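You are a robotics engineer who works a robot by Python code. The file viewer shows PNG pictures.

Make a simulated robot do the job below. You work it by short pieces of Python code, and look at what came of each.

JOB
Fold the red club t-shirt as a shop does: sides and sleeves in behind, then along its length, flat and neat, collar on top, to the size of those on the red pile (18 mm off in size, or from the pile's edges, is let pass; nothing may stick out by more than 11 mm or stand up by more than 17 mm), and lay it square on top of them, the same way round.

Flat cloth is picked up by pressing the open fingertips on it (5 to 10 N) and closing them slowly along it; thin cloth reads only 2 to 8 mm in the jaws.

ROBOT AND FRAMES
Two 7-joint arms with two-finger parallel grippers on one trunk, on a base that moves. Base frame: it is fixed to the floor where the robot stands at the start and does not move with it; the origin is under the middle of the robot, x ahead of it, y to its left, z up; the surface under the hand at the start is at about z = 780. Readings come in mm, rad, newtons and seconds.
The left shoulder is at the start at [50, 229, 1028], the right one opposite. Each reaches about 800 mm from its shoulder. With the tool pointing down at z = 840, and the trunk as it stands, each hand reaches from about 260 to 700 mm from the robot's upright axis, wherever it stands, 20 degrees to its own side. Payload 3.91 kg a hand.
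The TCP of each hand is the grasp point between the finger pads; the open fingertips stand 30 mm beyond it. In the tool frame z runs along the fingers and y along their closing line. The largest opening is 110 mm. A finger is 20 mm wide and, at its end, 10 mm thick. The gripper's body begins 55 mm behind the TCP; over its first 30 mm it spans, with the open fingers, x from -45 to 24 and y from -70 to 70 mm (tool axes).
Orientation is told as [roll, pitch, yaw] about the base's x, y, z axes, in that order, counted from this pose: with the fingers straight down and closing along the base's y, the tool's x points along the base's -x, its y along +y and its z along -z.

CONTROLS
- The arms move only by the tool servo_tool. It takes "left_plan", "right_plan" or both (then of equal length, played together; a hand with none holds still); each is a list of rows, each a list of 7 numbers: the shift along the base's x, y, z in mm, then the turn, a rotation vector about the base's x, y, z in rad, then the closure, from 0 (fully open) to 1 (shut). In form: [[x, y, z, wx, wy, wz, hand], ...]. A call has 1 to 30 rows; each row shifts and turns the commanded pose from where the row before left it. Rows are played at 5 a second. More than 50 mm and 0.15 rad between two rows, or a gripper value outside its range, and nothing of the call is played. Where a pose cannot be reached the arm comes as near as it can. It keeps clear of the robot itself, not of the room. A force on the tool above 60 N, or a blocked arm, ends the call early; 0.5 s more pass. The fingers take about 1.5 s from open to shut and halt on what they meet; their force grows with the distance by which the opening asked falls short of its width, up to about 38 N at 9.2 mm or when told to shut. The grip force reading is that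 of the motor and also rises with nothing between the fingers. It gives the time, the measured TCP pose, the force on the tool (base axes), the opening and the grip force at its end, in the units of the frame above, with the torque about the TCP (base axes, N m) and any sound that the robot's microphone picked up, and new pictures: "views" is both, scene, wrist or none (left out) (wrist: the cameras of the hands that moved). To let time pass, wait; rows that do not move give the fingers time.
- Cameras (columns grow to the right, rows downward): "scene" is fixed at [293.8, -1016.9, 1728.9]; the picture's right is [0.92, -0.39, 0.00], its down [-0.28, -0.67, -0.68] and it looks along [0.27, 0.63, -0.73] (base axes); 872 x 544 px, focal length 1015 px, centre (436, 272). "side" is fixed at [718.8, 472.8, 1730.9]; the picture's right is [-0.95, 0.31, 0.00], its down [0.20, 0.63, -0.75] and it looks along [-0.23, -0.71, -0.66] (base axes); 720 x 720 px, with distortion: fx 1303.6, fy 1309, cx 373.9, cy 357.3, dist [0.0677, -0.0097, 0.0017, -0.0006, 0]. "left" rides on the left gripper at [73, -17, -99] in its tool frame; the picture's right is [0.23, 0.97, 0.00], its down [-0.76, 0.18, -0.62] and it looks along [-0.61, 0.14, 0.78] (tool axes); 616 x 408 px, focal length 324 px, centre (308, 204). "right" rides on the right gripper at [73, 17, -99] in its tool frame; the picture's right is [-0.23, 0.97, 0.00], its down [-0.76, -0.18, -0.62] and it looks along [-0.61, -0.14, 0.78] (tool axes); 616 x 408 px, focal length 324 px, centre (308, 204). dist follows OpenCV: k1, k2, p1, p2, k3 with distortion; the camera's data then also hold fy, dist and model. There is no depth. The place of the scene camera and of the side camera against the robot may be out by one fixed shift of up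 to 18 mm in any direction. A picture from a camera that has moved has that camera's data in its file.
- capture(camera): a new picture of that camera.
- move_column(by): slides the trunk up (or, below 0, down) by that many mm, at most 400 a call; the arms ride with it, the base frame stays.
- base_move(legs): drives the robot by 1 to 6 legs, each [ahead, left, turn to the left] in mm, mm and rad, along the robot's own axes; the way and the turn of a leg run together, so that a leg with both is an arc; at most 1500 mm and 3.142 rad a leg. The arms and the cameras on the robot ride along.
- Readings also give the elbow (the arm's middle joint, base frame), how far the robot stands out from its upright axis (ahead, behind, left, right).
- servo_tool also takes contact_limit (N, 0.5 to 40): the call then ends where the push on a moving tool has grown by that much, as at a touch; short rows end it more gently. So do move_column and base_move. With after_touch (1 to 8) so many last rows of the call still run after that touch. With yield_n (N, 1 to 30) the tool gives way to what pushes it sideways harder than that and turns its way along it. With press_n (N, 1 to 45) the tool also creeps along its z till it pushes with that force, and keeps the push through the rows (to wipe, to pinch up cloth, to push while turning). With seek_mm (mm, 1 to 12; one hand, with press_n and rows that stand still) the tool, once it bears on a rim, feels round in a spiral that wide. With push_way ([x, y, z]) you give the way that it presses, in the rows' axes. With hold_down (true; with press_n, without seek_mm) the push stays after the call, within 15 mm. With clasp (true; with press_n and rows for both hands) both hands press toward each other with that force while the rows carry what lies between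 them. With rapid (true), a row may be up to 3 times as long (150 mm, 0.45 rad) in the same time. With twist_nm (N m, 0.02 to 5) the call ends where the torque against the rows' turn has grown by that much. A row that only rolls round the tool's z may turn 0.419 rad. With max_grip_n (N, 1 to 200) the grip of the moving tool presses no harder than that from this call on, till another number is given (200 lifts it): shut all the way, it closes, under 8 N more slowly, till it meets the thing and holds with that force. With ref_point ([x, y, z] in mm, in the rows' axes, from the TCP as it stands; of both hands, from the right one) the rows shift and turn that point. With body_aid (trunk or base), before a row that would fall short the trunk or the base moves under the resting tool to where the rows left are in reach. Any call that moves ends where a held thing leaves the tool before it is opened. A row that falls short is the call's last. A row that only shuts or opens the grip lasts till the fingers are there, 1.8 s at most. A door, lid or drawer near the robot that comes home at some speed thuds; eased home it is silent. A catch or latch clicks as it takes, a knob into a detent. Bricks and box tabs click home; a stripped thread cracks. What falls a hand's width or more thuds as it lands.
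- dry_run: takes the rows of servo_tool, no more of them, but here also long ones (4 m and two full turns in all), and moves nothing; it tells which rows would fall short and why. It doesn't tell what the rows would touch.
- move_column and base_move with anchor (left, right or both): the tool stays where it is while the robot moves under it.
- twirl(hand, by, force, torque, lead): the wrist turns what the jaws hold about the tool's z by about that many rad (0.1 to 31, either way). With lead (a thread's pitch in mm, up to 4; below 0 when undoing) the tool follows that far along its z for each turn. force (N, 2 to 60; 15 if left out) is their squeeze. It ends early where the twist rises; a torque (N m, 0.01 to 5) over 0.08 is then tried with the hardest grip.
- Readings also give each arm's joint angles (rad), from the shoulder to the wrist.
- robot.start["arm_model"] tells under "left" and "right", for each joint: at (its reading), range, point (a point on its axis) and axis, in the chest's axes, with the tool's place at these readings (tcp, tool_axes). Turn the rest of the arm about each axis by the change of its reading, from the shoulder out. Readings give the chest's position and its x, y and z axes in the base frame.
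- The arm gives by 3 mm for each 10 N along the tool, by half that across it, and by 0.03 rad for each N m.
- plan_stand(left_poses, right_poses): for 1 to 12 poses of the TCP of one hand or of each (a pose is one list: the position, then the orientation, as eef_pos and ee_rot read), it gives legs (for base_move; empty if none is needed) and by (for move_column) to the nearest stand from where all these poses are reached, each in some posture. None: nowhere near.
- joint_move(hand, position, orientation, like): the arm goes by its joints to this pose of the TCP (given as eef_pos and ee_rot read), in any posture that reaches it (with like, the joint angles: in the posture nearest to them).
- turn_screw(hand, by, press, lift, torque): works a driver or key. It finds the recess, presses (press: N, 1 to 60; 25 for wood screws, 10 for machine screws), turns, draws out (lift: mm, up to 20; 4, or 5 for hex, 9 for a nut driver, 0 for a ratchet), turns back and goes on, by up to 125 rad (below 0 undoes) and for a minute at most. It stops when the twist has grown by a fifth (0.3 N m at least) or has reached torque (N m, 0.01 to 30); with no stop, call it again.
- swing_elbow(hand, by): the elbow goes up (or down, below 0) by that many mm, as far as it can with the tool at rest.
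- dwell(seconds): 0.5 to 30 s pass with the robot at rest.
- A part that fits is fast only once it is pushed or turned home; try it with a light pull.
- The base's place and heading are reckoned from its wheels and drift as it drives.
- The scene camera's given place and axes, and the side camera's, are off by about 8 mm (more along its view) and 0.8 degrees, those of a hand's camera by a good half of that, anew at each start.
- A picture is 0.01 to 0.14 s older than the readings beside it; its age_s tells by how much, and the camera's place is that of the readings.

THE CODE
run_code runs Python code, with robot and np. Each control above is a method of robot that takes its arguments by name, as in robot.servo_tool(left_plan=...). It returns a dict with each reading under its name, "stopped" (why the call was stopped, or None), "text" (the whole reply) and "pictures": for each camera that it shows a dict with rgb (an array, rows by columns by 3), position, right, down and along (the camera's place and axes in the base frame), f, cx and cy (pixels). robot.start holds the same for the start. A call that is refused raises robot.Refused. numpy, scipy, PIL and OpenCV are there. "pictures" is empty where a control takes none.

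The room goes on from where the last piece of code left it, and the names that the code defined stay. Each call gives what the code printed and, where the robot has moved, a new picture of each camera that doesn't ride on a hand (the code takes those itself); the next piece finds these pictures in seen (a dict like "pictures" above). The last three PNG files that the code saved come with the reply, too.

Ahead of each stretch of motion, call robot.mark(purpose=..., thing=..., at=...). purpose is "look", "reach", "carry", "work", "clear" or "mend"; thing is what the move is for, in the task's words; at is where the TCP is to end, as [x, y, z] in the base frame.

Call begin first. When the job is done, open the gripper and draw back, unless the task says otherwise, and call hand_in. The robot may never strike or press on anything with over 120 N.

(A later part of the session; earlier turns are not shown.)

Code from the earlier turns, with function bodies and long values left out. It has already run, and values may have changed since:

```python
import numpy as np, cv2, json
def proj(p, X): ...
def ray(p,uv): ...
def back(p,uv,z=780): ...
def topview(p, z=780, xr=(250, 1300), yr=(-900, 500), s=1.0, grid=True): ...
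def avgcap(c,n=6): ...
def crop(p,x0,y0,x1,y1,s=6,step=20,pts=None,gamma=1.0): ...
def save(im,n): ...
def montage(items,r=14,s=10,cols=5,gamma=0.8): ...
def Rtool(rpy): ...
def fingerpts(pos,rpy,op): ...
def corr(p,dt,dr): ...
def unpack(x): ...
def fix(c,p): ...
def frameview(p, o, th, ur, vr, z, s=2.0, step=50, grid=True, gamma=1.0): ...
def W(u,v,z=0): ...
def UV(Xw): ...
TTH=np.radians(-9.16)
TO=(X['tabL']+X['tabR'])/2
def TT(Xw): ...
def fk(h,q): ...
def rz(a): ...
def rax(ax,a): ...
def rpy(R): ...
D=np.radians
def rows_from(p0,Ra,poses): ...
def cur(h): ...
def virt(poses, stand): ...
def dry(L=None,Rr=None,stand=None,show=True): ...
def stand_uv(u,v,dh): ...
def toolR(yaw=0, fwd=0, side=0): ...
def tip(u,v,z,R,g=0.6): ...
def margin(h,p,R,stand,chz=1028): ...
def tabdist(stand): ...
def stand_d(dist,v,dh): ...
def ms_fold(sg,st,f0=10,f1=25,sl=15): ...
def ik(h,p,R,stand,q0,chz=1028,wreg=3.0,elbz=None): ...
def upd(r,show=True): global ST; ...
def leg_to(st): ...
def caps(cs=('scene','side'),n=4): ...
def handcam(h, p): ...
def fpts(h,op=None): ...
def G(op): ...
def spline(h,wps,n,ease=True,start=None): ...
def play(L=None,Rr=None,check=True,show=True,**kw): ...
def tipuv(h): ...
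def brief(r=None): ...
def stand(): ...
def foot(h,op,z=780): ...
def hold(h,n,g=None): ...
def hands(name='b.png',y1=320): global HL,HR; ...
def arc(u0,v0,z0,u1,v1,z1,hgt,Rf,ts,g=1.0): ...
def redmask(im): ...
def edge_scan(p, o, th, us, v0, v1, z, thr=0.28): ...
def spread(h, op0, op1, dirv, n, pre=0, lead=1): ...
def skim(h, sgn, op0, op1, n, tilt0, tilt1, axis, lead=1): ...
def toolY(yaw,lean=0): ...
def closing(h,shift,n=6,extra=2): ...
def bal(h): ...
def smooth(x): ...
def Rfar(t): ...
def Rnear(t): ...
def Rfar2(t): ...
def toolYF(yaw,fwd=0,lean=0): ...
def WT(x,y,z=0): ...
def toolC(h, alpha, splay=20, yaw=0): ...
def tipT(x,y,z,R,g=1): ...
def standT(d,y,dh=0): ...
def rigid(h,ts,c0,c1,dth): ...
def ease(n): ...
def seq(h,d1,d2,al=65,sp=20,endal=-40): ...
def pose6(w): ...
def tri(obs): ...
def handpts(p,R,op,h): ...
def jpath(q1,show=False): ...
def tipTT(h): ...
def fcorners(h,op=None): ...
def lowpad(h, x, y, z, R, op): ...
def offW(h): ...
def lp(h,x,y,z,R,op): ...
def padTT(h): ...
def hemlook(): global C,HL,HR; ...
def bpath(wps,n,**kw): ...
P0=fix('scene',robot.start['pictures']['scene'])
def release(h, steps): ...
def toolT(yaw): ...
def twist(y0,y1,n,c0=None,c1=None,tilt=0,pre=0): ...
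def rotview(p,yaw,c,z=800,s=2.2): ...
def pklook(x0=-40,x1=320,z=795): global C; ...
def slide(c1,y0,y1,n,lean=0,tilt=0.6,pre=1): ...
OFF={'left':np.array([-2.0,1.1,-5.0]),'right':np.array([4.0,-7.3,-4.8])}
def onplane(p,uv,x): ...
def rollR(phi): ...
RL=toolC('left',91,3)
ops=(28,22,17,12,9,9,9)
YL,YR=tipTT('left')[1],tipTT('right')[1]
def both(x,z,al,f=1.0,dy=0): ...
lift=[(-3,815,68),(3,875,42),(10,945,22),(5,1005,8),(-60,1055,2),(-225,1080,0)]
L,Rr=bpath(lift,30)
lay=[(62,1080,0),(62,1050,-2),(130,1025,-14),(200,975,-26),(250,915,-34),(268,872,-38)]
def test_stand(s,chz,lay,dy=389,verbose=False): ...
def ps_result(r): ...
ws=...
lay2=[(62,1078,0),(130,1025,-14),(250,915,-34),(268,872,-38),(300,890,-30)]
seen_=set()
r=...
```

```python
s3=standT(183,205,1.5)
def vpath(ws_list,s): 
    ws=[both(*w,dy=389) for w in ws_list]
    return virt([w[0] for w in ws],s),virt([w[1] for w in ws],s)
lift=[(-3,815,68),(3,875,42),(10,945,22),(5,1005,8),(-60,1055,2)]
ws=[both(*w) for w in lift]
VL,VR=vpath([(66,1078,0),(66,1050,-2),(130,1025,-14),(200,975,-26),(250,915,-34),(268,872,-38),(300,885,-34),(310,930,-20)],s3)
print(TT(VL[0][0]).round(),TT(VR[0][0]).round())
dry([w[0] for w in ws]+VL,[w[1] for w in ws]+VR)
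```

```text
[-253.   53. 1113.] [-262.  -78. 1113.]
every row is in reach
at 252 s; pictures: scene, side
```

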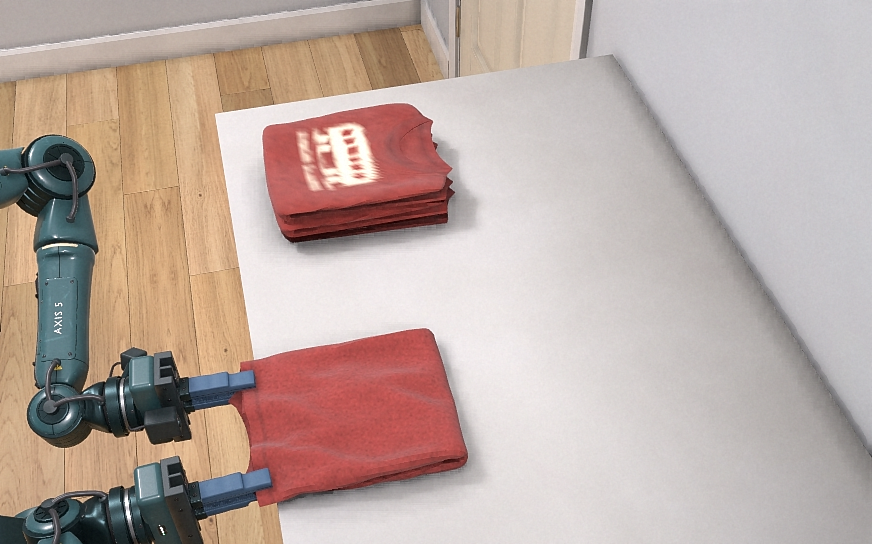

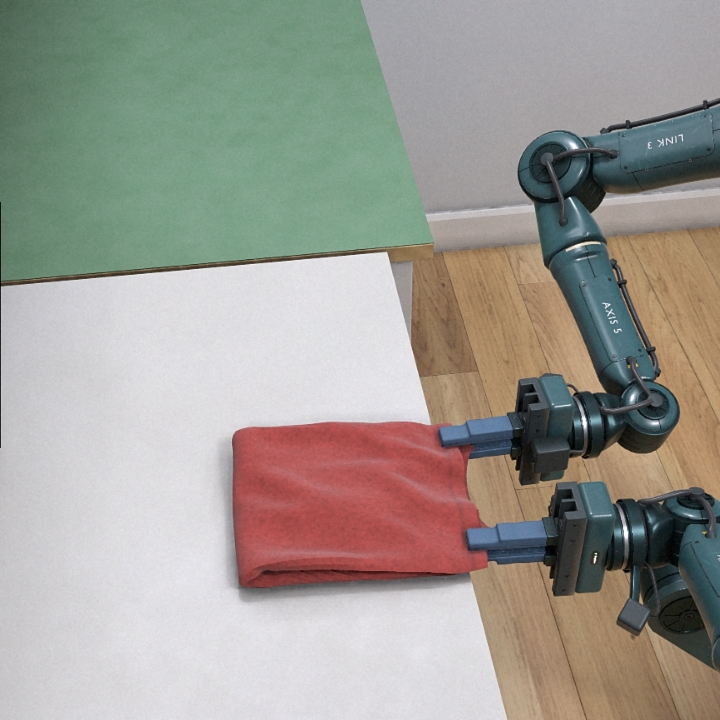

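```python
OFFH={k:v.copy() for k,v in OFF.items()}; OFFV={'left':np.array([-2,3.5,-1.5]),'right':np.array([3,-2,1.5])}
GY={'left':-28.4,'right':-165.6}
def both(x,z,al,dy=0,yaw=0):
    f=np.clip(al/90,0,1); out=[]; ym=(GY['left']+GY['right'])/2
    for h in('left','right'):
        o=OFFH[h]*f+OFFV[h]*(1-f); e=GY[h]-ym
        out.append(tipT(x-e*np.sin(D(yaw))-o[0],ym+dy+e*np.cos(D(yaw))-o[1],z-o[2],toolC(h,al,3,yaw)))
    return out
L,Rr=bpath([(-3,815,68),(4,875,43),(14,945,22),(18,1000,8),(10,1022,3)],22)
robot.mark(purpose='carry',thing='folded red club t-shirt (to the red pile)',at=list(map(float,both(268,872,-38,389)[0][0])))
r=play(L=L,Rr=Rr)
print(tipTT('left'),tipTT('right'))
hands('b.png',408)
```

```text
t 256.4 stopped: None {"left joints allow a turn about the tool's z of": [2.269, -3.665], "right joints allow a turn about the tool's z of": [3.665, -2.443]}
   left tip uvz [ -46.6   31.8 1023.9] rot [  3.2  -2.8 -99.4] F [0.2, -0.2, -0.8] op 6.1 gf 16.4 q [ 1.93  0.28 -1.42  1.18  1.79 -1.86 -0.61]
   right tip uvz [ -31.6  -98.9 1020.9] rot [-3.2 -3.2 81.4] F [-0.1, -0.2, -0.3] op 6.7 gf 10.6 q [ 1.91  0.3  -1.39  1.23  1.78 -1.86 -0.59]
[  11.76  -31.75 1023.88] [   6.   -163.15 1020.89]
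at 257 s; pictures: scene, side, b.png
```

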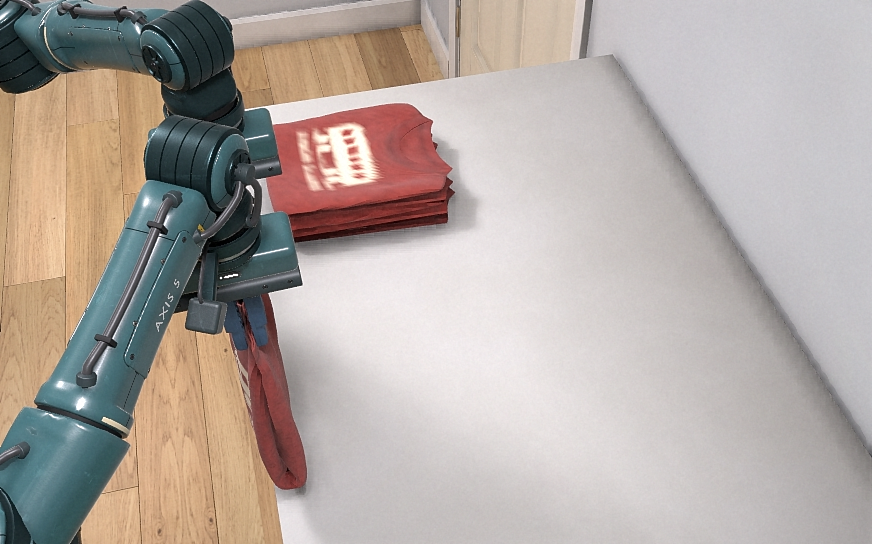

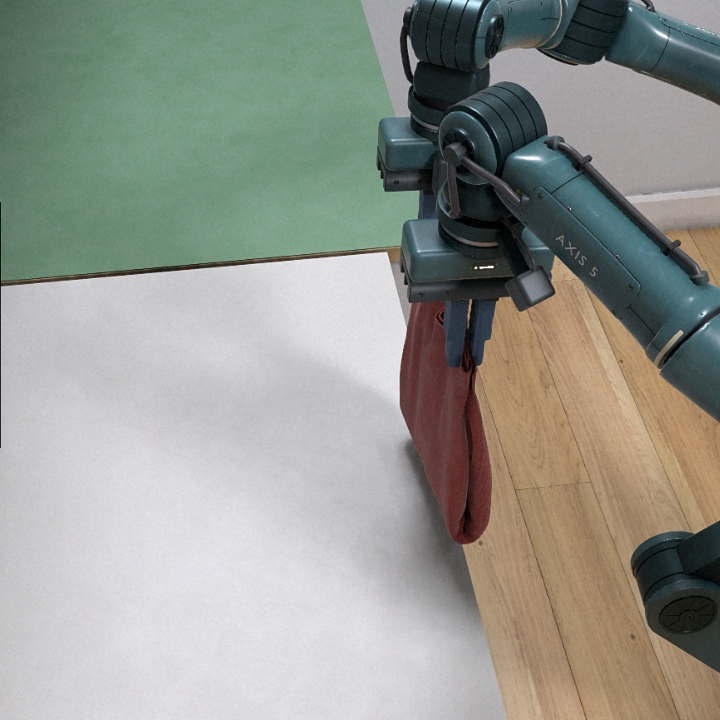

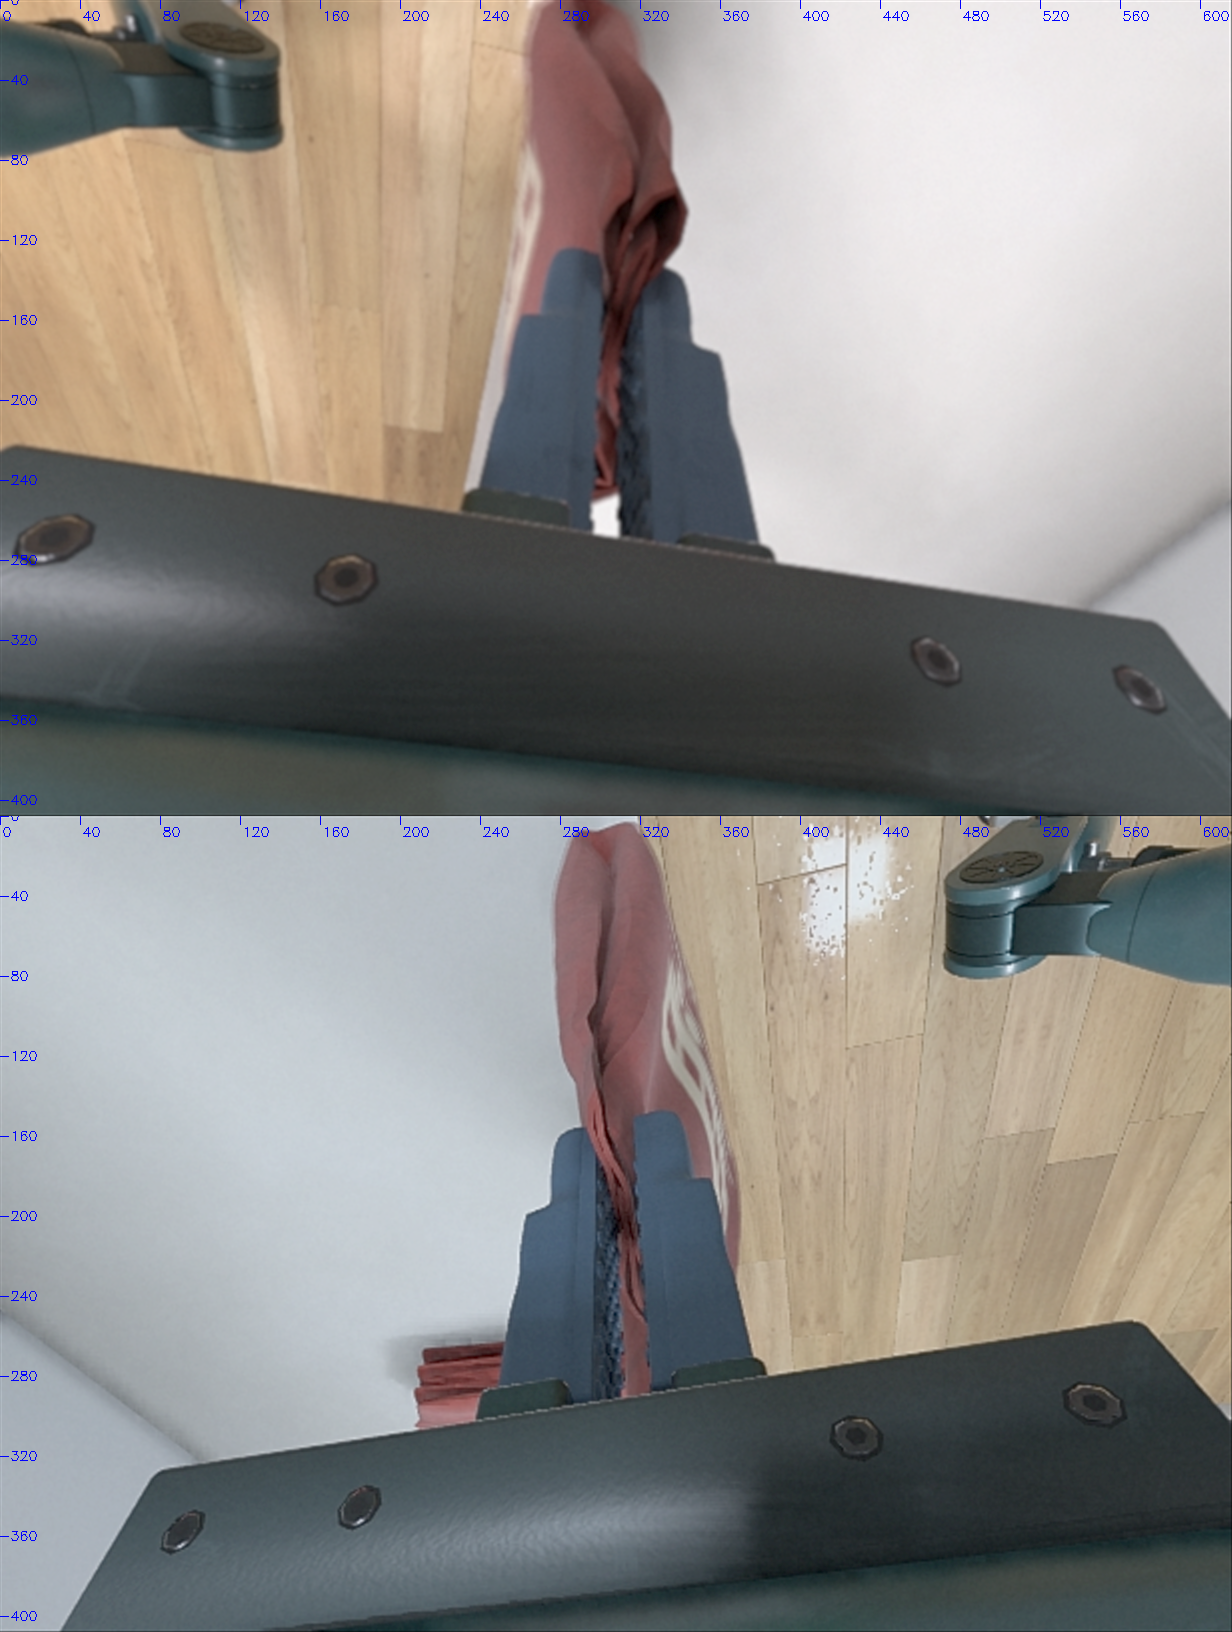

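```python
PY=292; DY=PY-(GY['left']+GY['right'])/2
def vboth(w,s):
    a=both(*w,dy=DY); return virt([a[0]],s)[0],virt([a[1]],s)[0]
end=vboth((68,1080,0),s3); mid=both(-55,1058,1,dy=18)
L=spline('left',[mid[0],end[0]],16); Rr=spline('right',[mid[1],end[1]],16)
r=play(L=L,Rr=Rr)
r=upd(robot.base_move(legs=[leg_to(s3)]),False); brief(r); print(TT([*stand()[:2],0]),np.degrees(stand()[2]-TTH))
print(tipTT('left'),tipTT('right'))
C=caps(n=4)
hands('b.png',408)
```

```text
t 261.9 stopped: None {"left joints allow a turn about the tool's z of": [2.967, -3.491], "right joints allow a turn about the tool's z of": [1.047, -3.316]}
   left tip uvz [-319.    71.1 1081.2] rot [  -0.1   -2.9 -100.1] F [-0.4, -0.3, -0.9] op 6.1 gf 15.8 q [ 2.33  0.79 -1.38  2.05  2.44 -1.85 -0.12]
   right tip uvz [-305.7  -60.8 1077.7] rot [ 0.1 -2.9 79.4] F [-0.3, 0.0, -0.2] op 6.7 gf 11.4 q [ 2.3   0.26 -1.35  1.81  2.36 -1.69  0.16]
t 264.9 stopped: None {}
   left tip uvz [ -48.3  425.  1080.9] rot [ -0.2  -2.9 -98.9] F [0.3, -0.1, -0.9] op 6.1 gf 16.3 q [ 2.33  0.79 -1.38  2.05  2.44 -1.85 -0.12]
   right tip uvz [ -32.7  293.  1077.5] rot [ 0.2 -2.8 80.6] F [0.0, 0.4, -0.1] op 6.7 gf 11.3 q [ 2.3   0.26 -1.35  1.81  2.36 -1.69  0.16]
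[-183.99  202.77    0.  ] 1.5396613247600501
[  71.93  356.78 1080.94] [  66.65  224.01 1077.54]
at 266 s; pictures: scene, side, b.png
```

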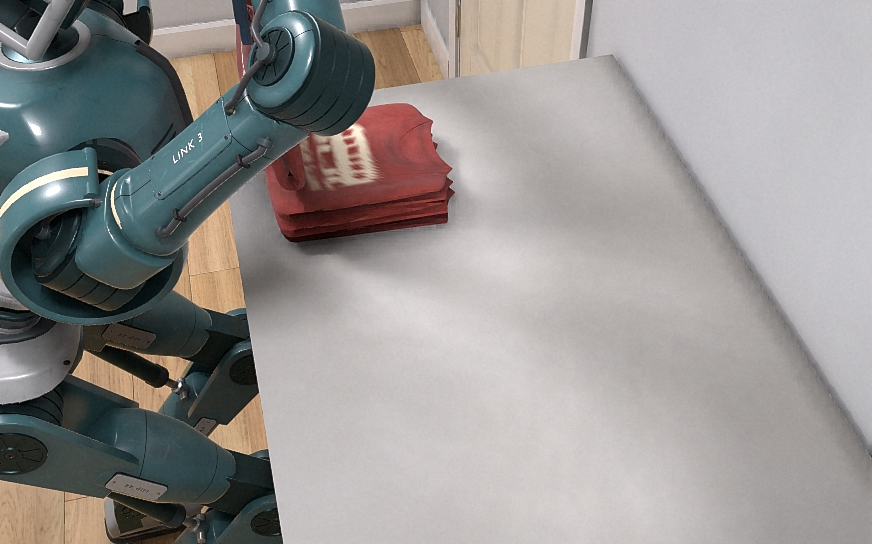

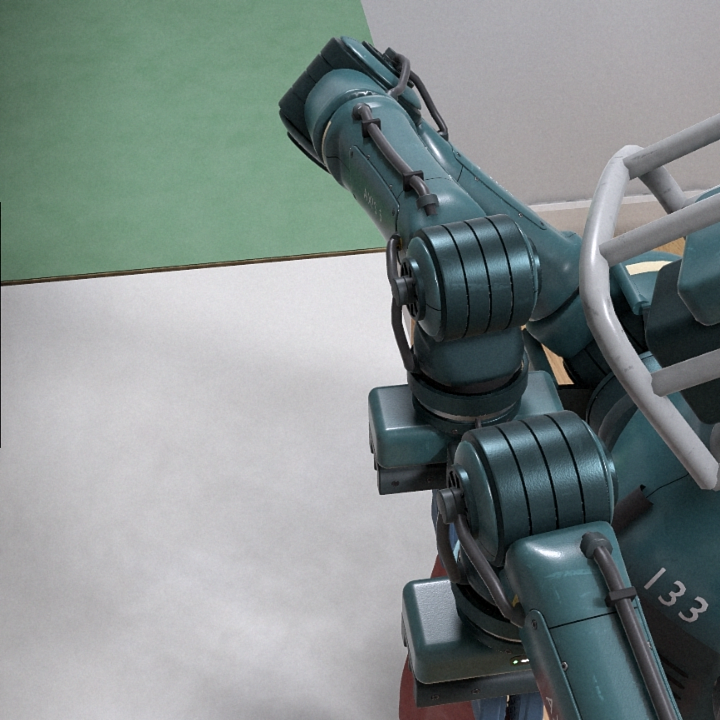

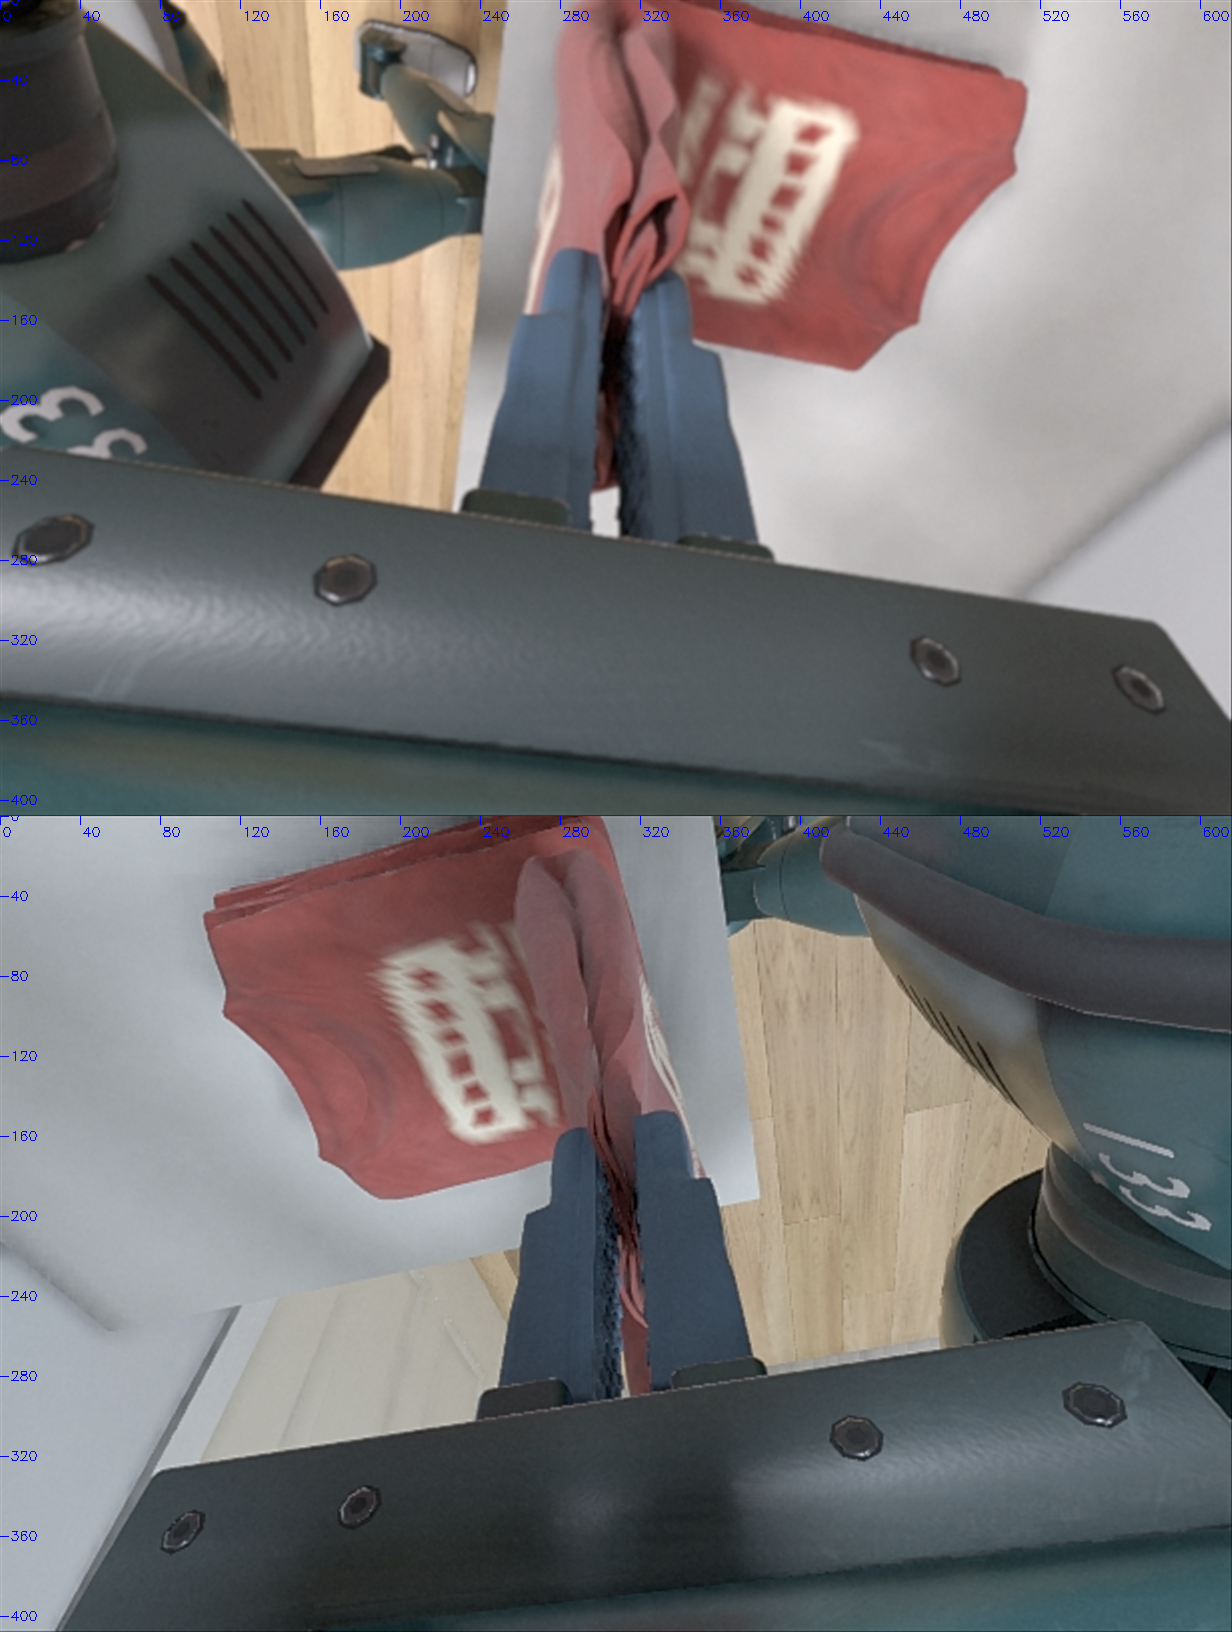

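```python
HL=handcam('left',avgcap('left',6)); HR=handcam('right',avgcap('right',6)); C=caps(n=4)
save(np.hstack([frameview(p_,TO,TTH,(-20,340),(150,430),830,2.2,20,gamma=0.7) for p_ in(HL,HR,P0)]),'a.png')
save(np.hstack([crop(HL,250,0,520,200,3.4,20,gamma=0.7),crop(HR,90,0,360,200,3.4,20,gamma=0.7)]),'b.png')
save(crop(C['scene'],230,0,350,250,5,20,gamma=0.6),'c.png')
for nm,obs in dict(tipL=[(HL,(507.5,84.5)),(HR,(159.5,170.5))],tipR=[(HL,(458.5,161)),(HR,(111.5,98))],
    tipL3=[(HL,(507.5,84.5)),(HR,(159.5,170.5)),(P0,(432.5,121))],tipR3=[(HL,(458.5,161)),(HR,(111.5,98)),(P0,(452,168))]).items():
    X,e=tri(obs); print(nm,TT(X).round(1),e)
print(TT(HL['position']).round(),TT(HR['position']).round())
```

```text
tipL [299.1 343.  833.5] [0.5, 0.5]
tipR [299.1 237.1 833.8] [0.8, 0.8]
tipL3 [300.8 342.9 830.1] [1.1, 1.7, 1.4]
tipR3 [301.3 236.4 830.4] [1.3, 1.8, 1.0]
[  56.  430. 1203.] [  51.  138. 1204.]
at 266 s; pictures: a.png, b.png, c.png
```

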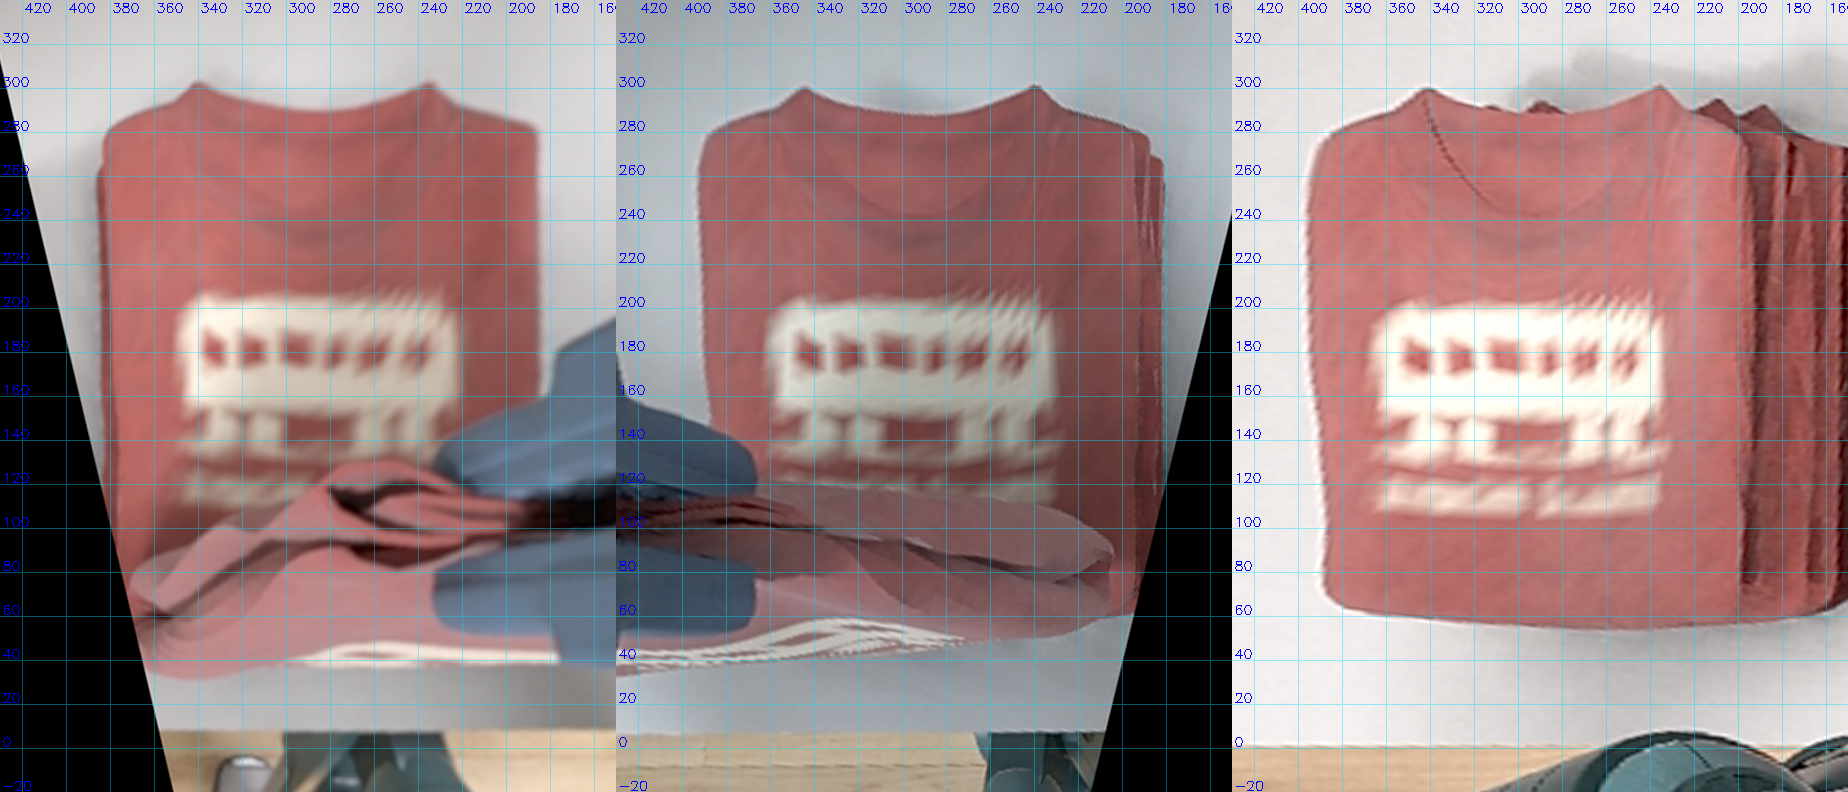

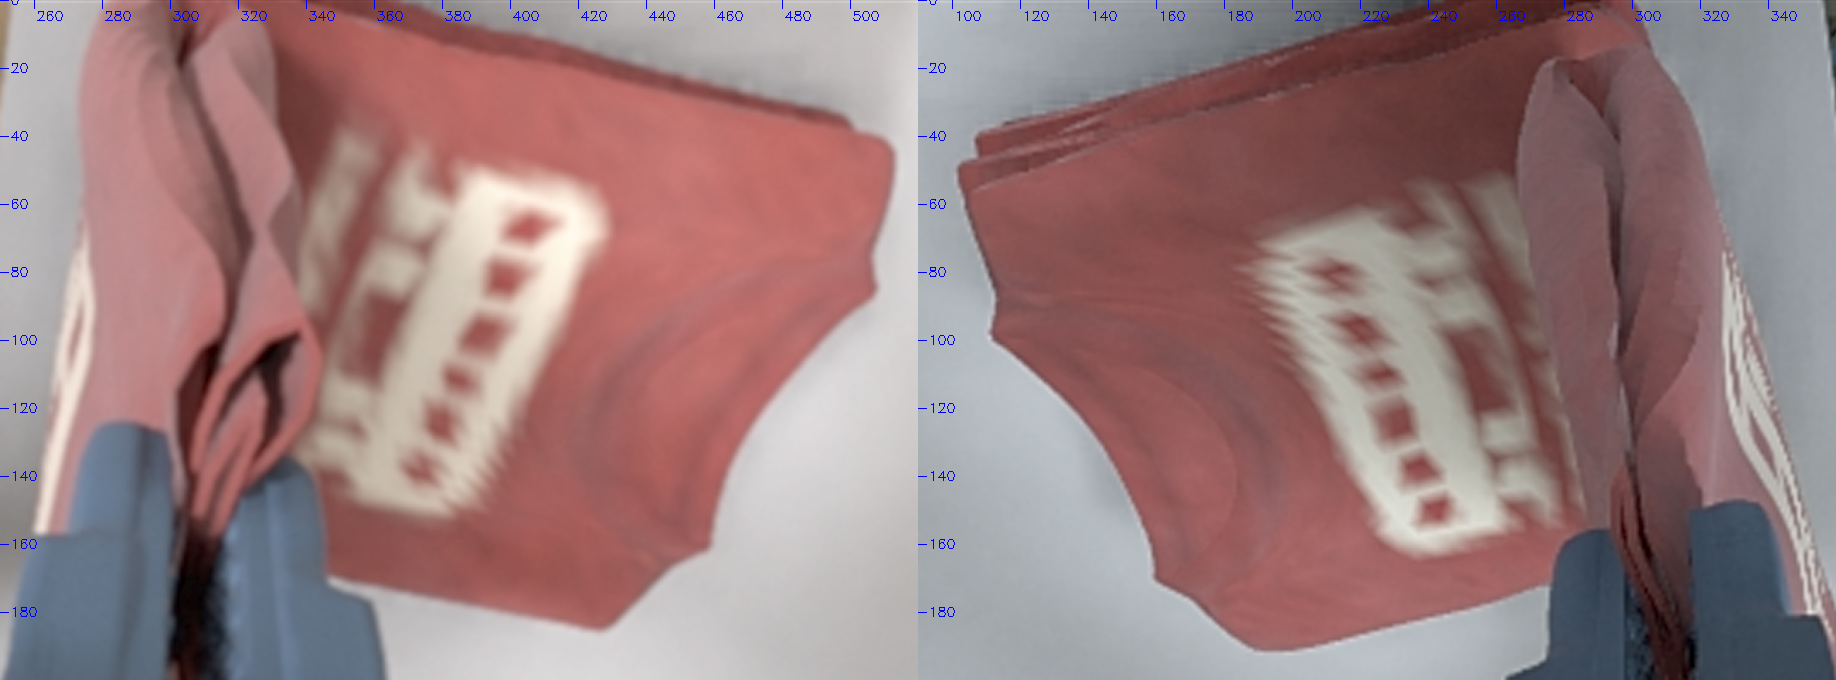

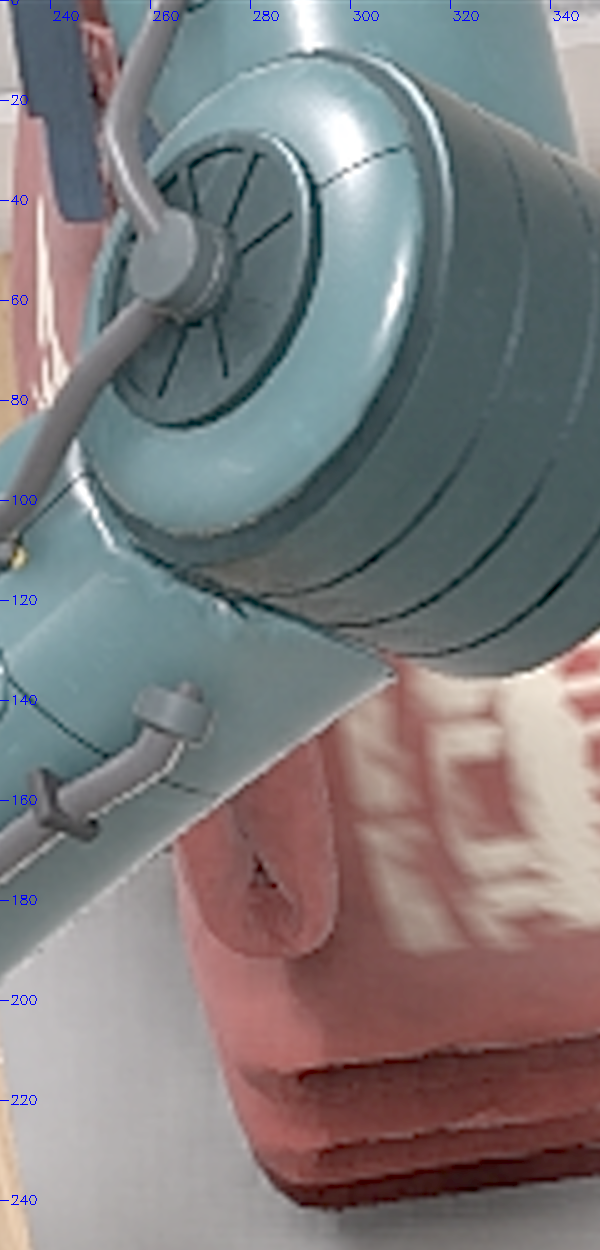

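```python
def rayTT(p,uv):
    o=TT(p['position']); d=TT(np.ravel(back(p,np.array(uv,float),700.)))-o; return o,d
def at(p,uv,ax,val): o,d=rayTT(p,uv); return (o+d*(val-o[ax])/d[ax]).round(1)
print('fold corner',at(C['scene'],(284,191.5),1,199),at(C['scene'],(283,176),1,197))
print('pile near right',at(P0,(287,213),1,194),at(P0,(277,212),1,200))
DY=290.5-(GY['left']+GY['right'])/2
def bp(wps,n,**kw):
    ws=[both(w[0],w[1],w[2],DY+(w[4] if len(w)>4 else 0),w[3]) for w in wps]
    return spline('left',[w[0] for w in ws],n,**kw),spline('right',[w[1] for w in ws],n,**kw)
L,Rr=bp([(60,1066,-7,-3.5),(57,1047,-12,-5)],9)
r=play(L=L,Rr=Rr)
print(tipTT('left'),tipTT('right'))
def pilelook(z=838):
    global HL,HR,C
    HL=handcam('left',avgcap('left',5)); HR=handcam('right',avgcap('right',5)); C=caps(n=4)
    save(np.hstack([frameview(p_,TO,TTH,(-20,340),(150,430),z,2.2,20,gamma=0.7) for p_ in(HL,HR,C['scene'])]),'a.png')
    save(np.vstack([crop(HL,0,0,616,260,2,40,gamma=0.8),crop(HR,0,0,616,260,2,40,gamma=0.7)]),'b.png')
    save(crop(C['scene'],240,40,500,250,5,20,gamma=0.6),'c.png')
pilelook()
```

```text
fold corner [ 72.6 199.  869.4] [ 74.1 197.  896.6]
pile near right [ 72.1 194.  836.9] [ 60. 200. 836.]
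t 268.0 stopped: None {"left joints allow a turn about the tool's z of": [2.967, -3.665], "right joints allow a turn about the tool's z of": [3.142, -3.491]}
   left tip uvz [ -55.9  421.2 1048.7] rot [ -11.9   -2.9 -103.7] F [0.2, -0.2, -0.6] op 6.1 gf 15.9 q [ 2.2   0.78 -1.41  2.05  2.49 -1.85 -0.19]
   right tip uvz [ -51.7  288.7 1045.8] rot [11.7 -3.2 75.3] F [-0.2, 0.1, -0.1] op 6.7 gf 10.7 q [ 2.19  0.28 -1.38  1.87  2.44 -1.61  0.25]
[  63.88  354.3  1048.68] [  47.19  222.77 1045.77]
at 268 s; pictures: scene, side, a.png, b.png, c.png
```

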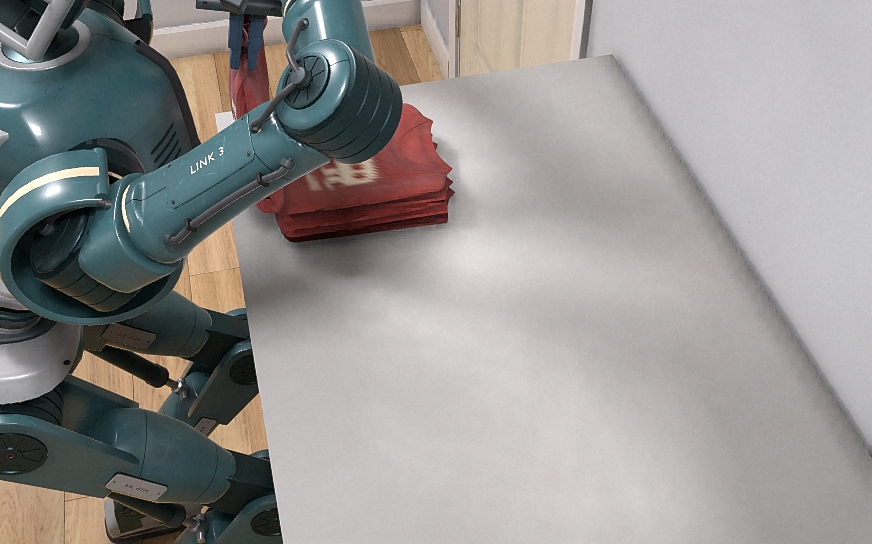

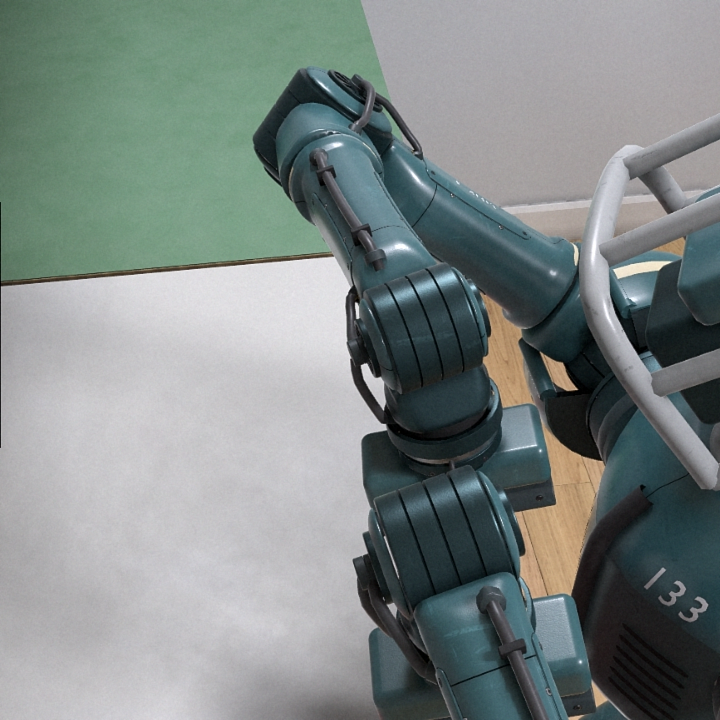

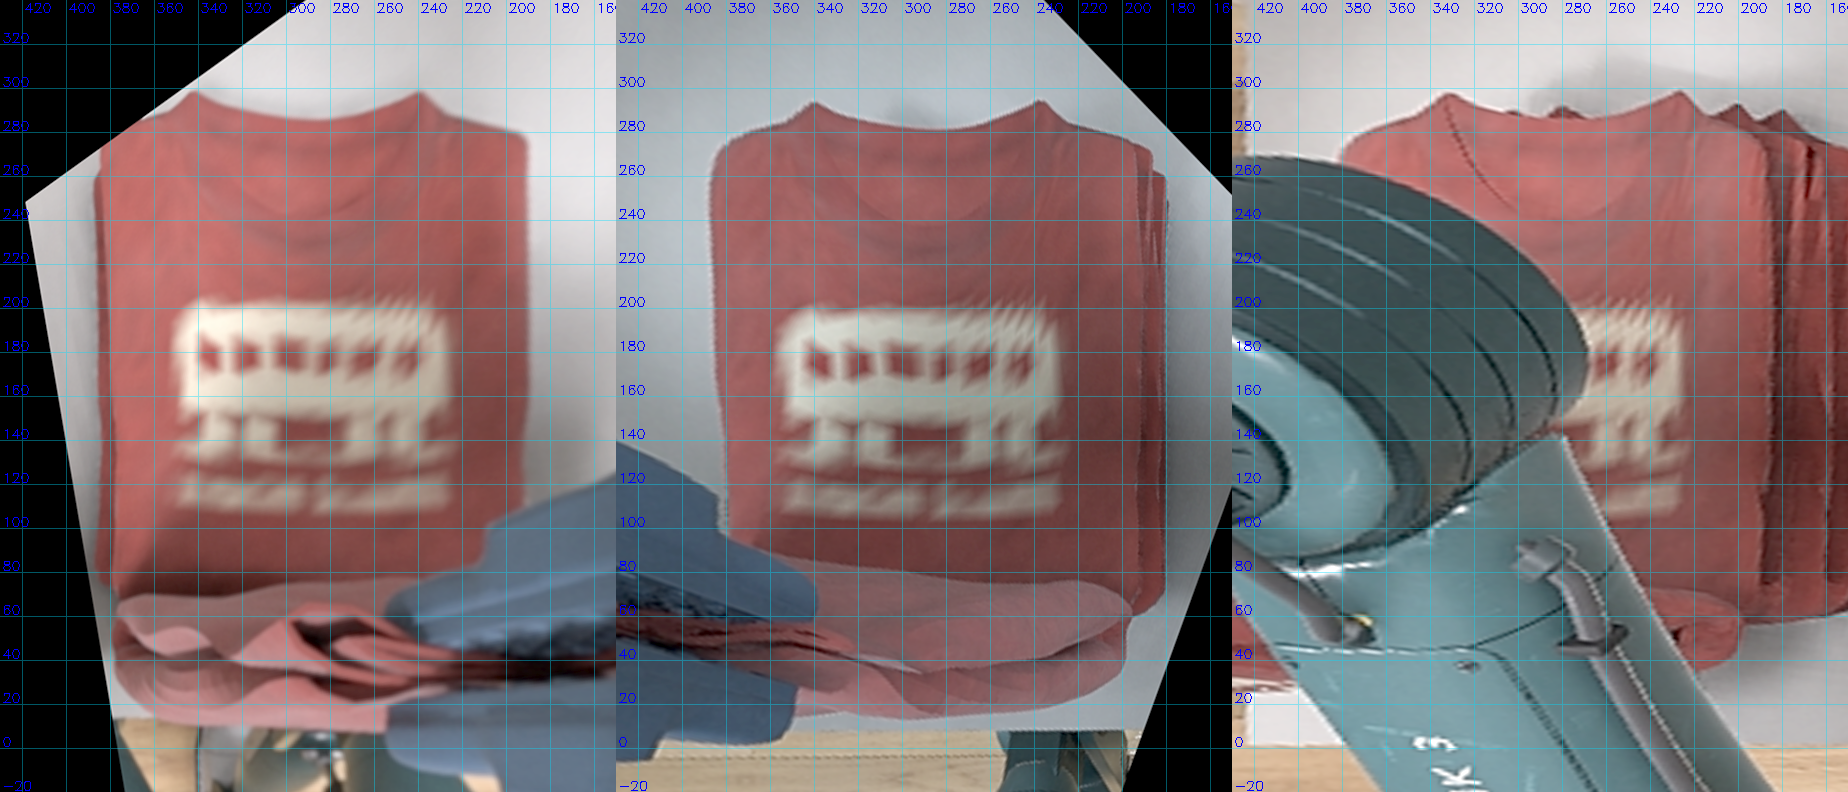

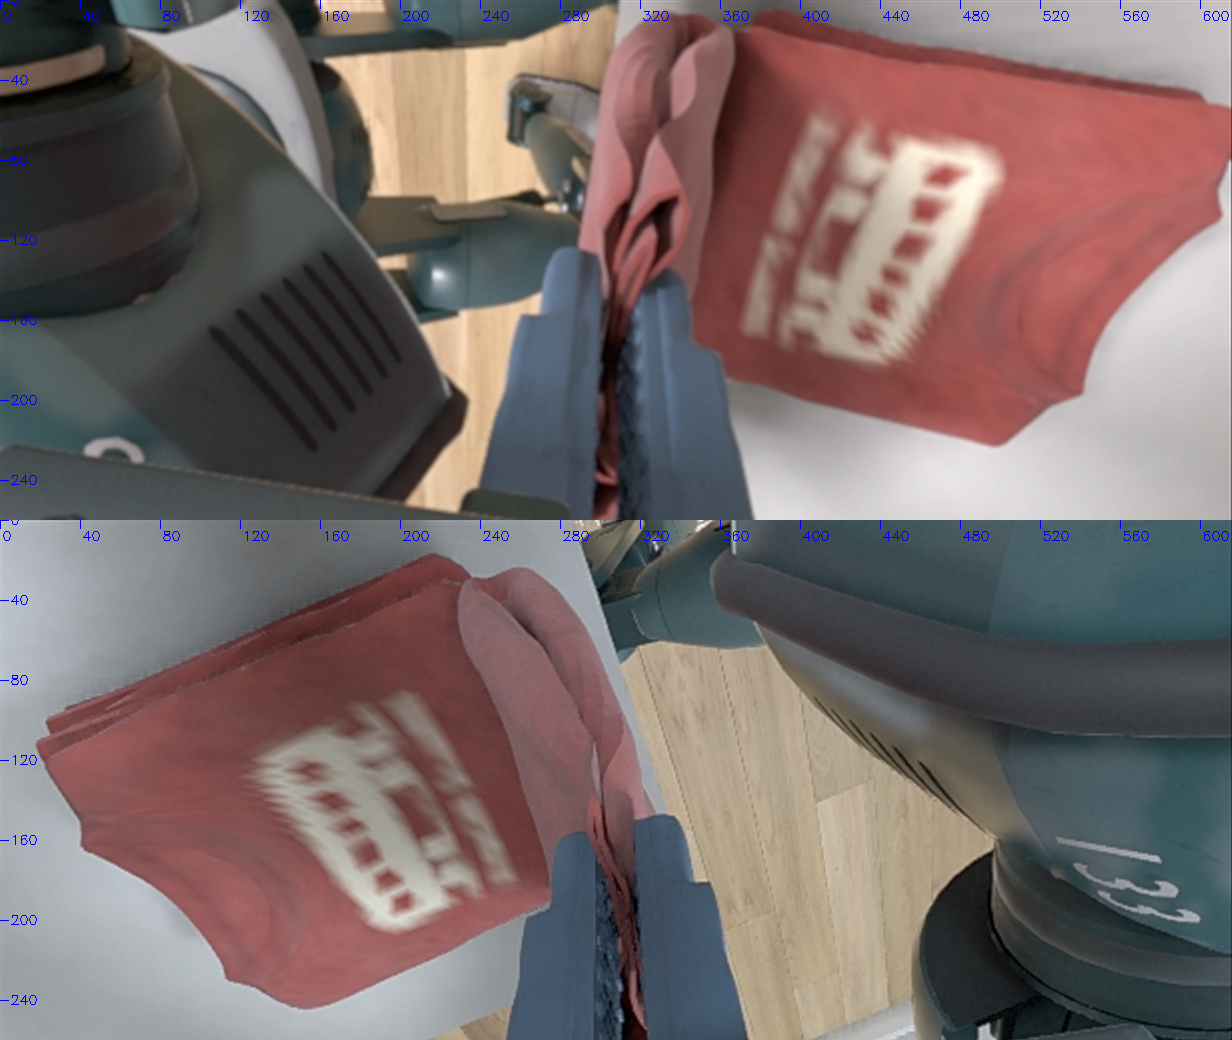

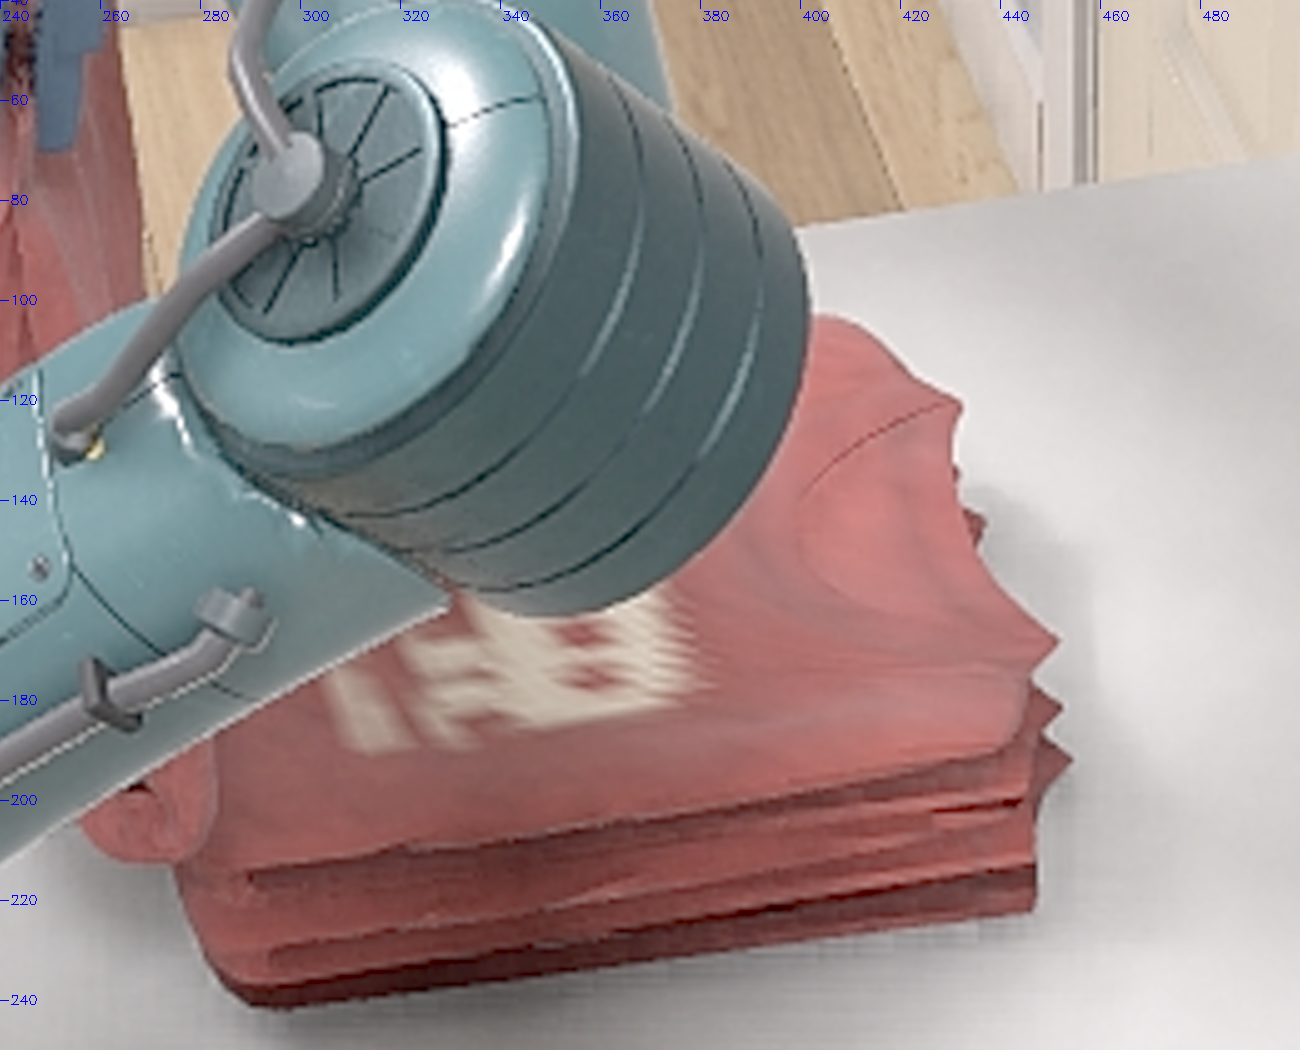

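```python
L,Rr=bp([(82,1035,-17,-4.3),(124,1019,-22,-3),(171,987,-28,-1.7),(214,941,-33,-0.6)],16)
r=play(L=L,Rr=Rr)
print(tipTT('left'),tipTT('right'))
pilelook(845)
```

```text
t 272.0 stopped: None {"left joints allow a turn about the tool's z of": [2.443, -4.014], "right joints allow a turn about the tool's z of": [3.665, -2.793]}
   left tip uvz [ 94.6 446.2 942.9] rot [-32.9  -2.5 -98.2] F [0.7, -0.1, -0.6] op 6.1 gf 15.9 q [ 1.87  0.53 -1.71  1.42  2.31 -1.95 -0.61]
   right tip uvz [108.9 315.4 939.4] rot [33.1 -2.2 78.8] F [-0.3, 0.0, 0.2] op 6.7 gf 10.7 q [ 1.78  0.14 -1.57  1.21  2.31 -1.86 -0.34]
[216.46 355.29 942.93] [209.98 223.88 939.39]
at 272 s; pictures: scene, side, a.png, b.png, c.png
```

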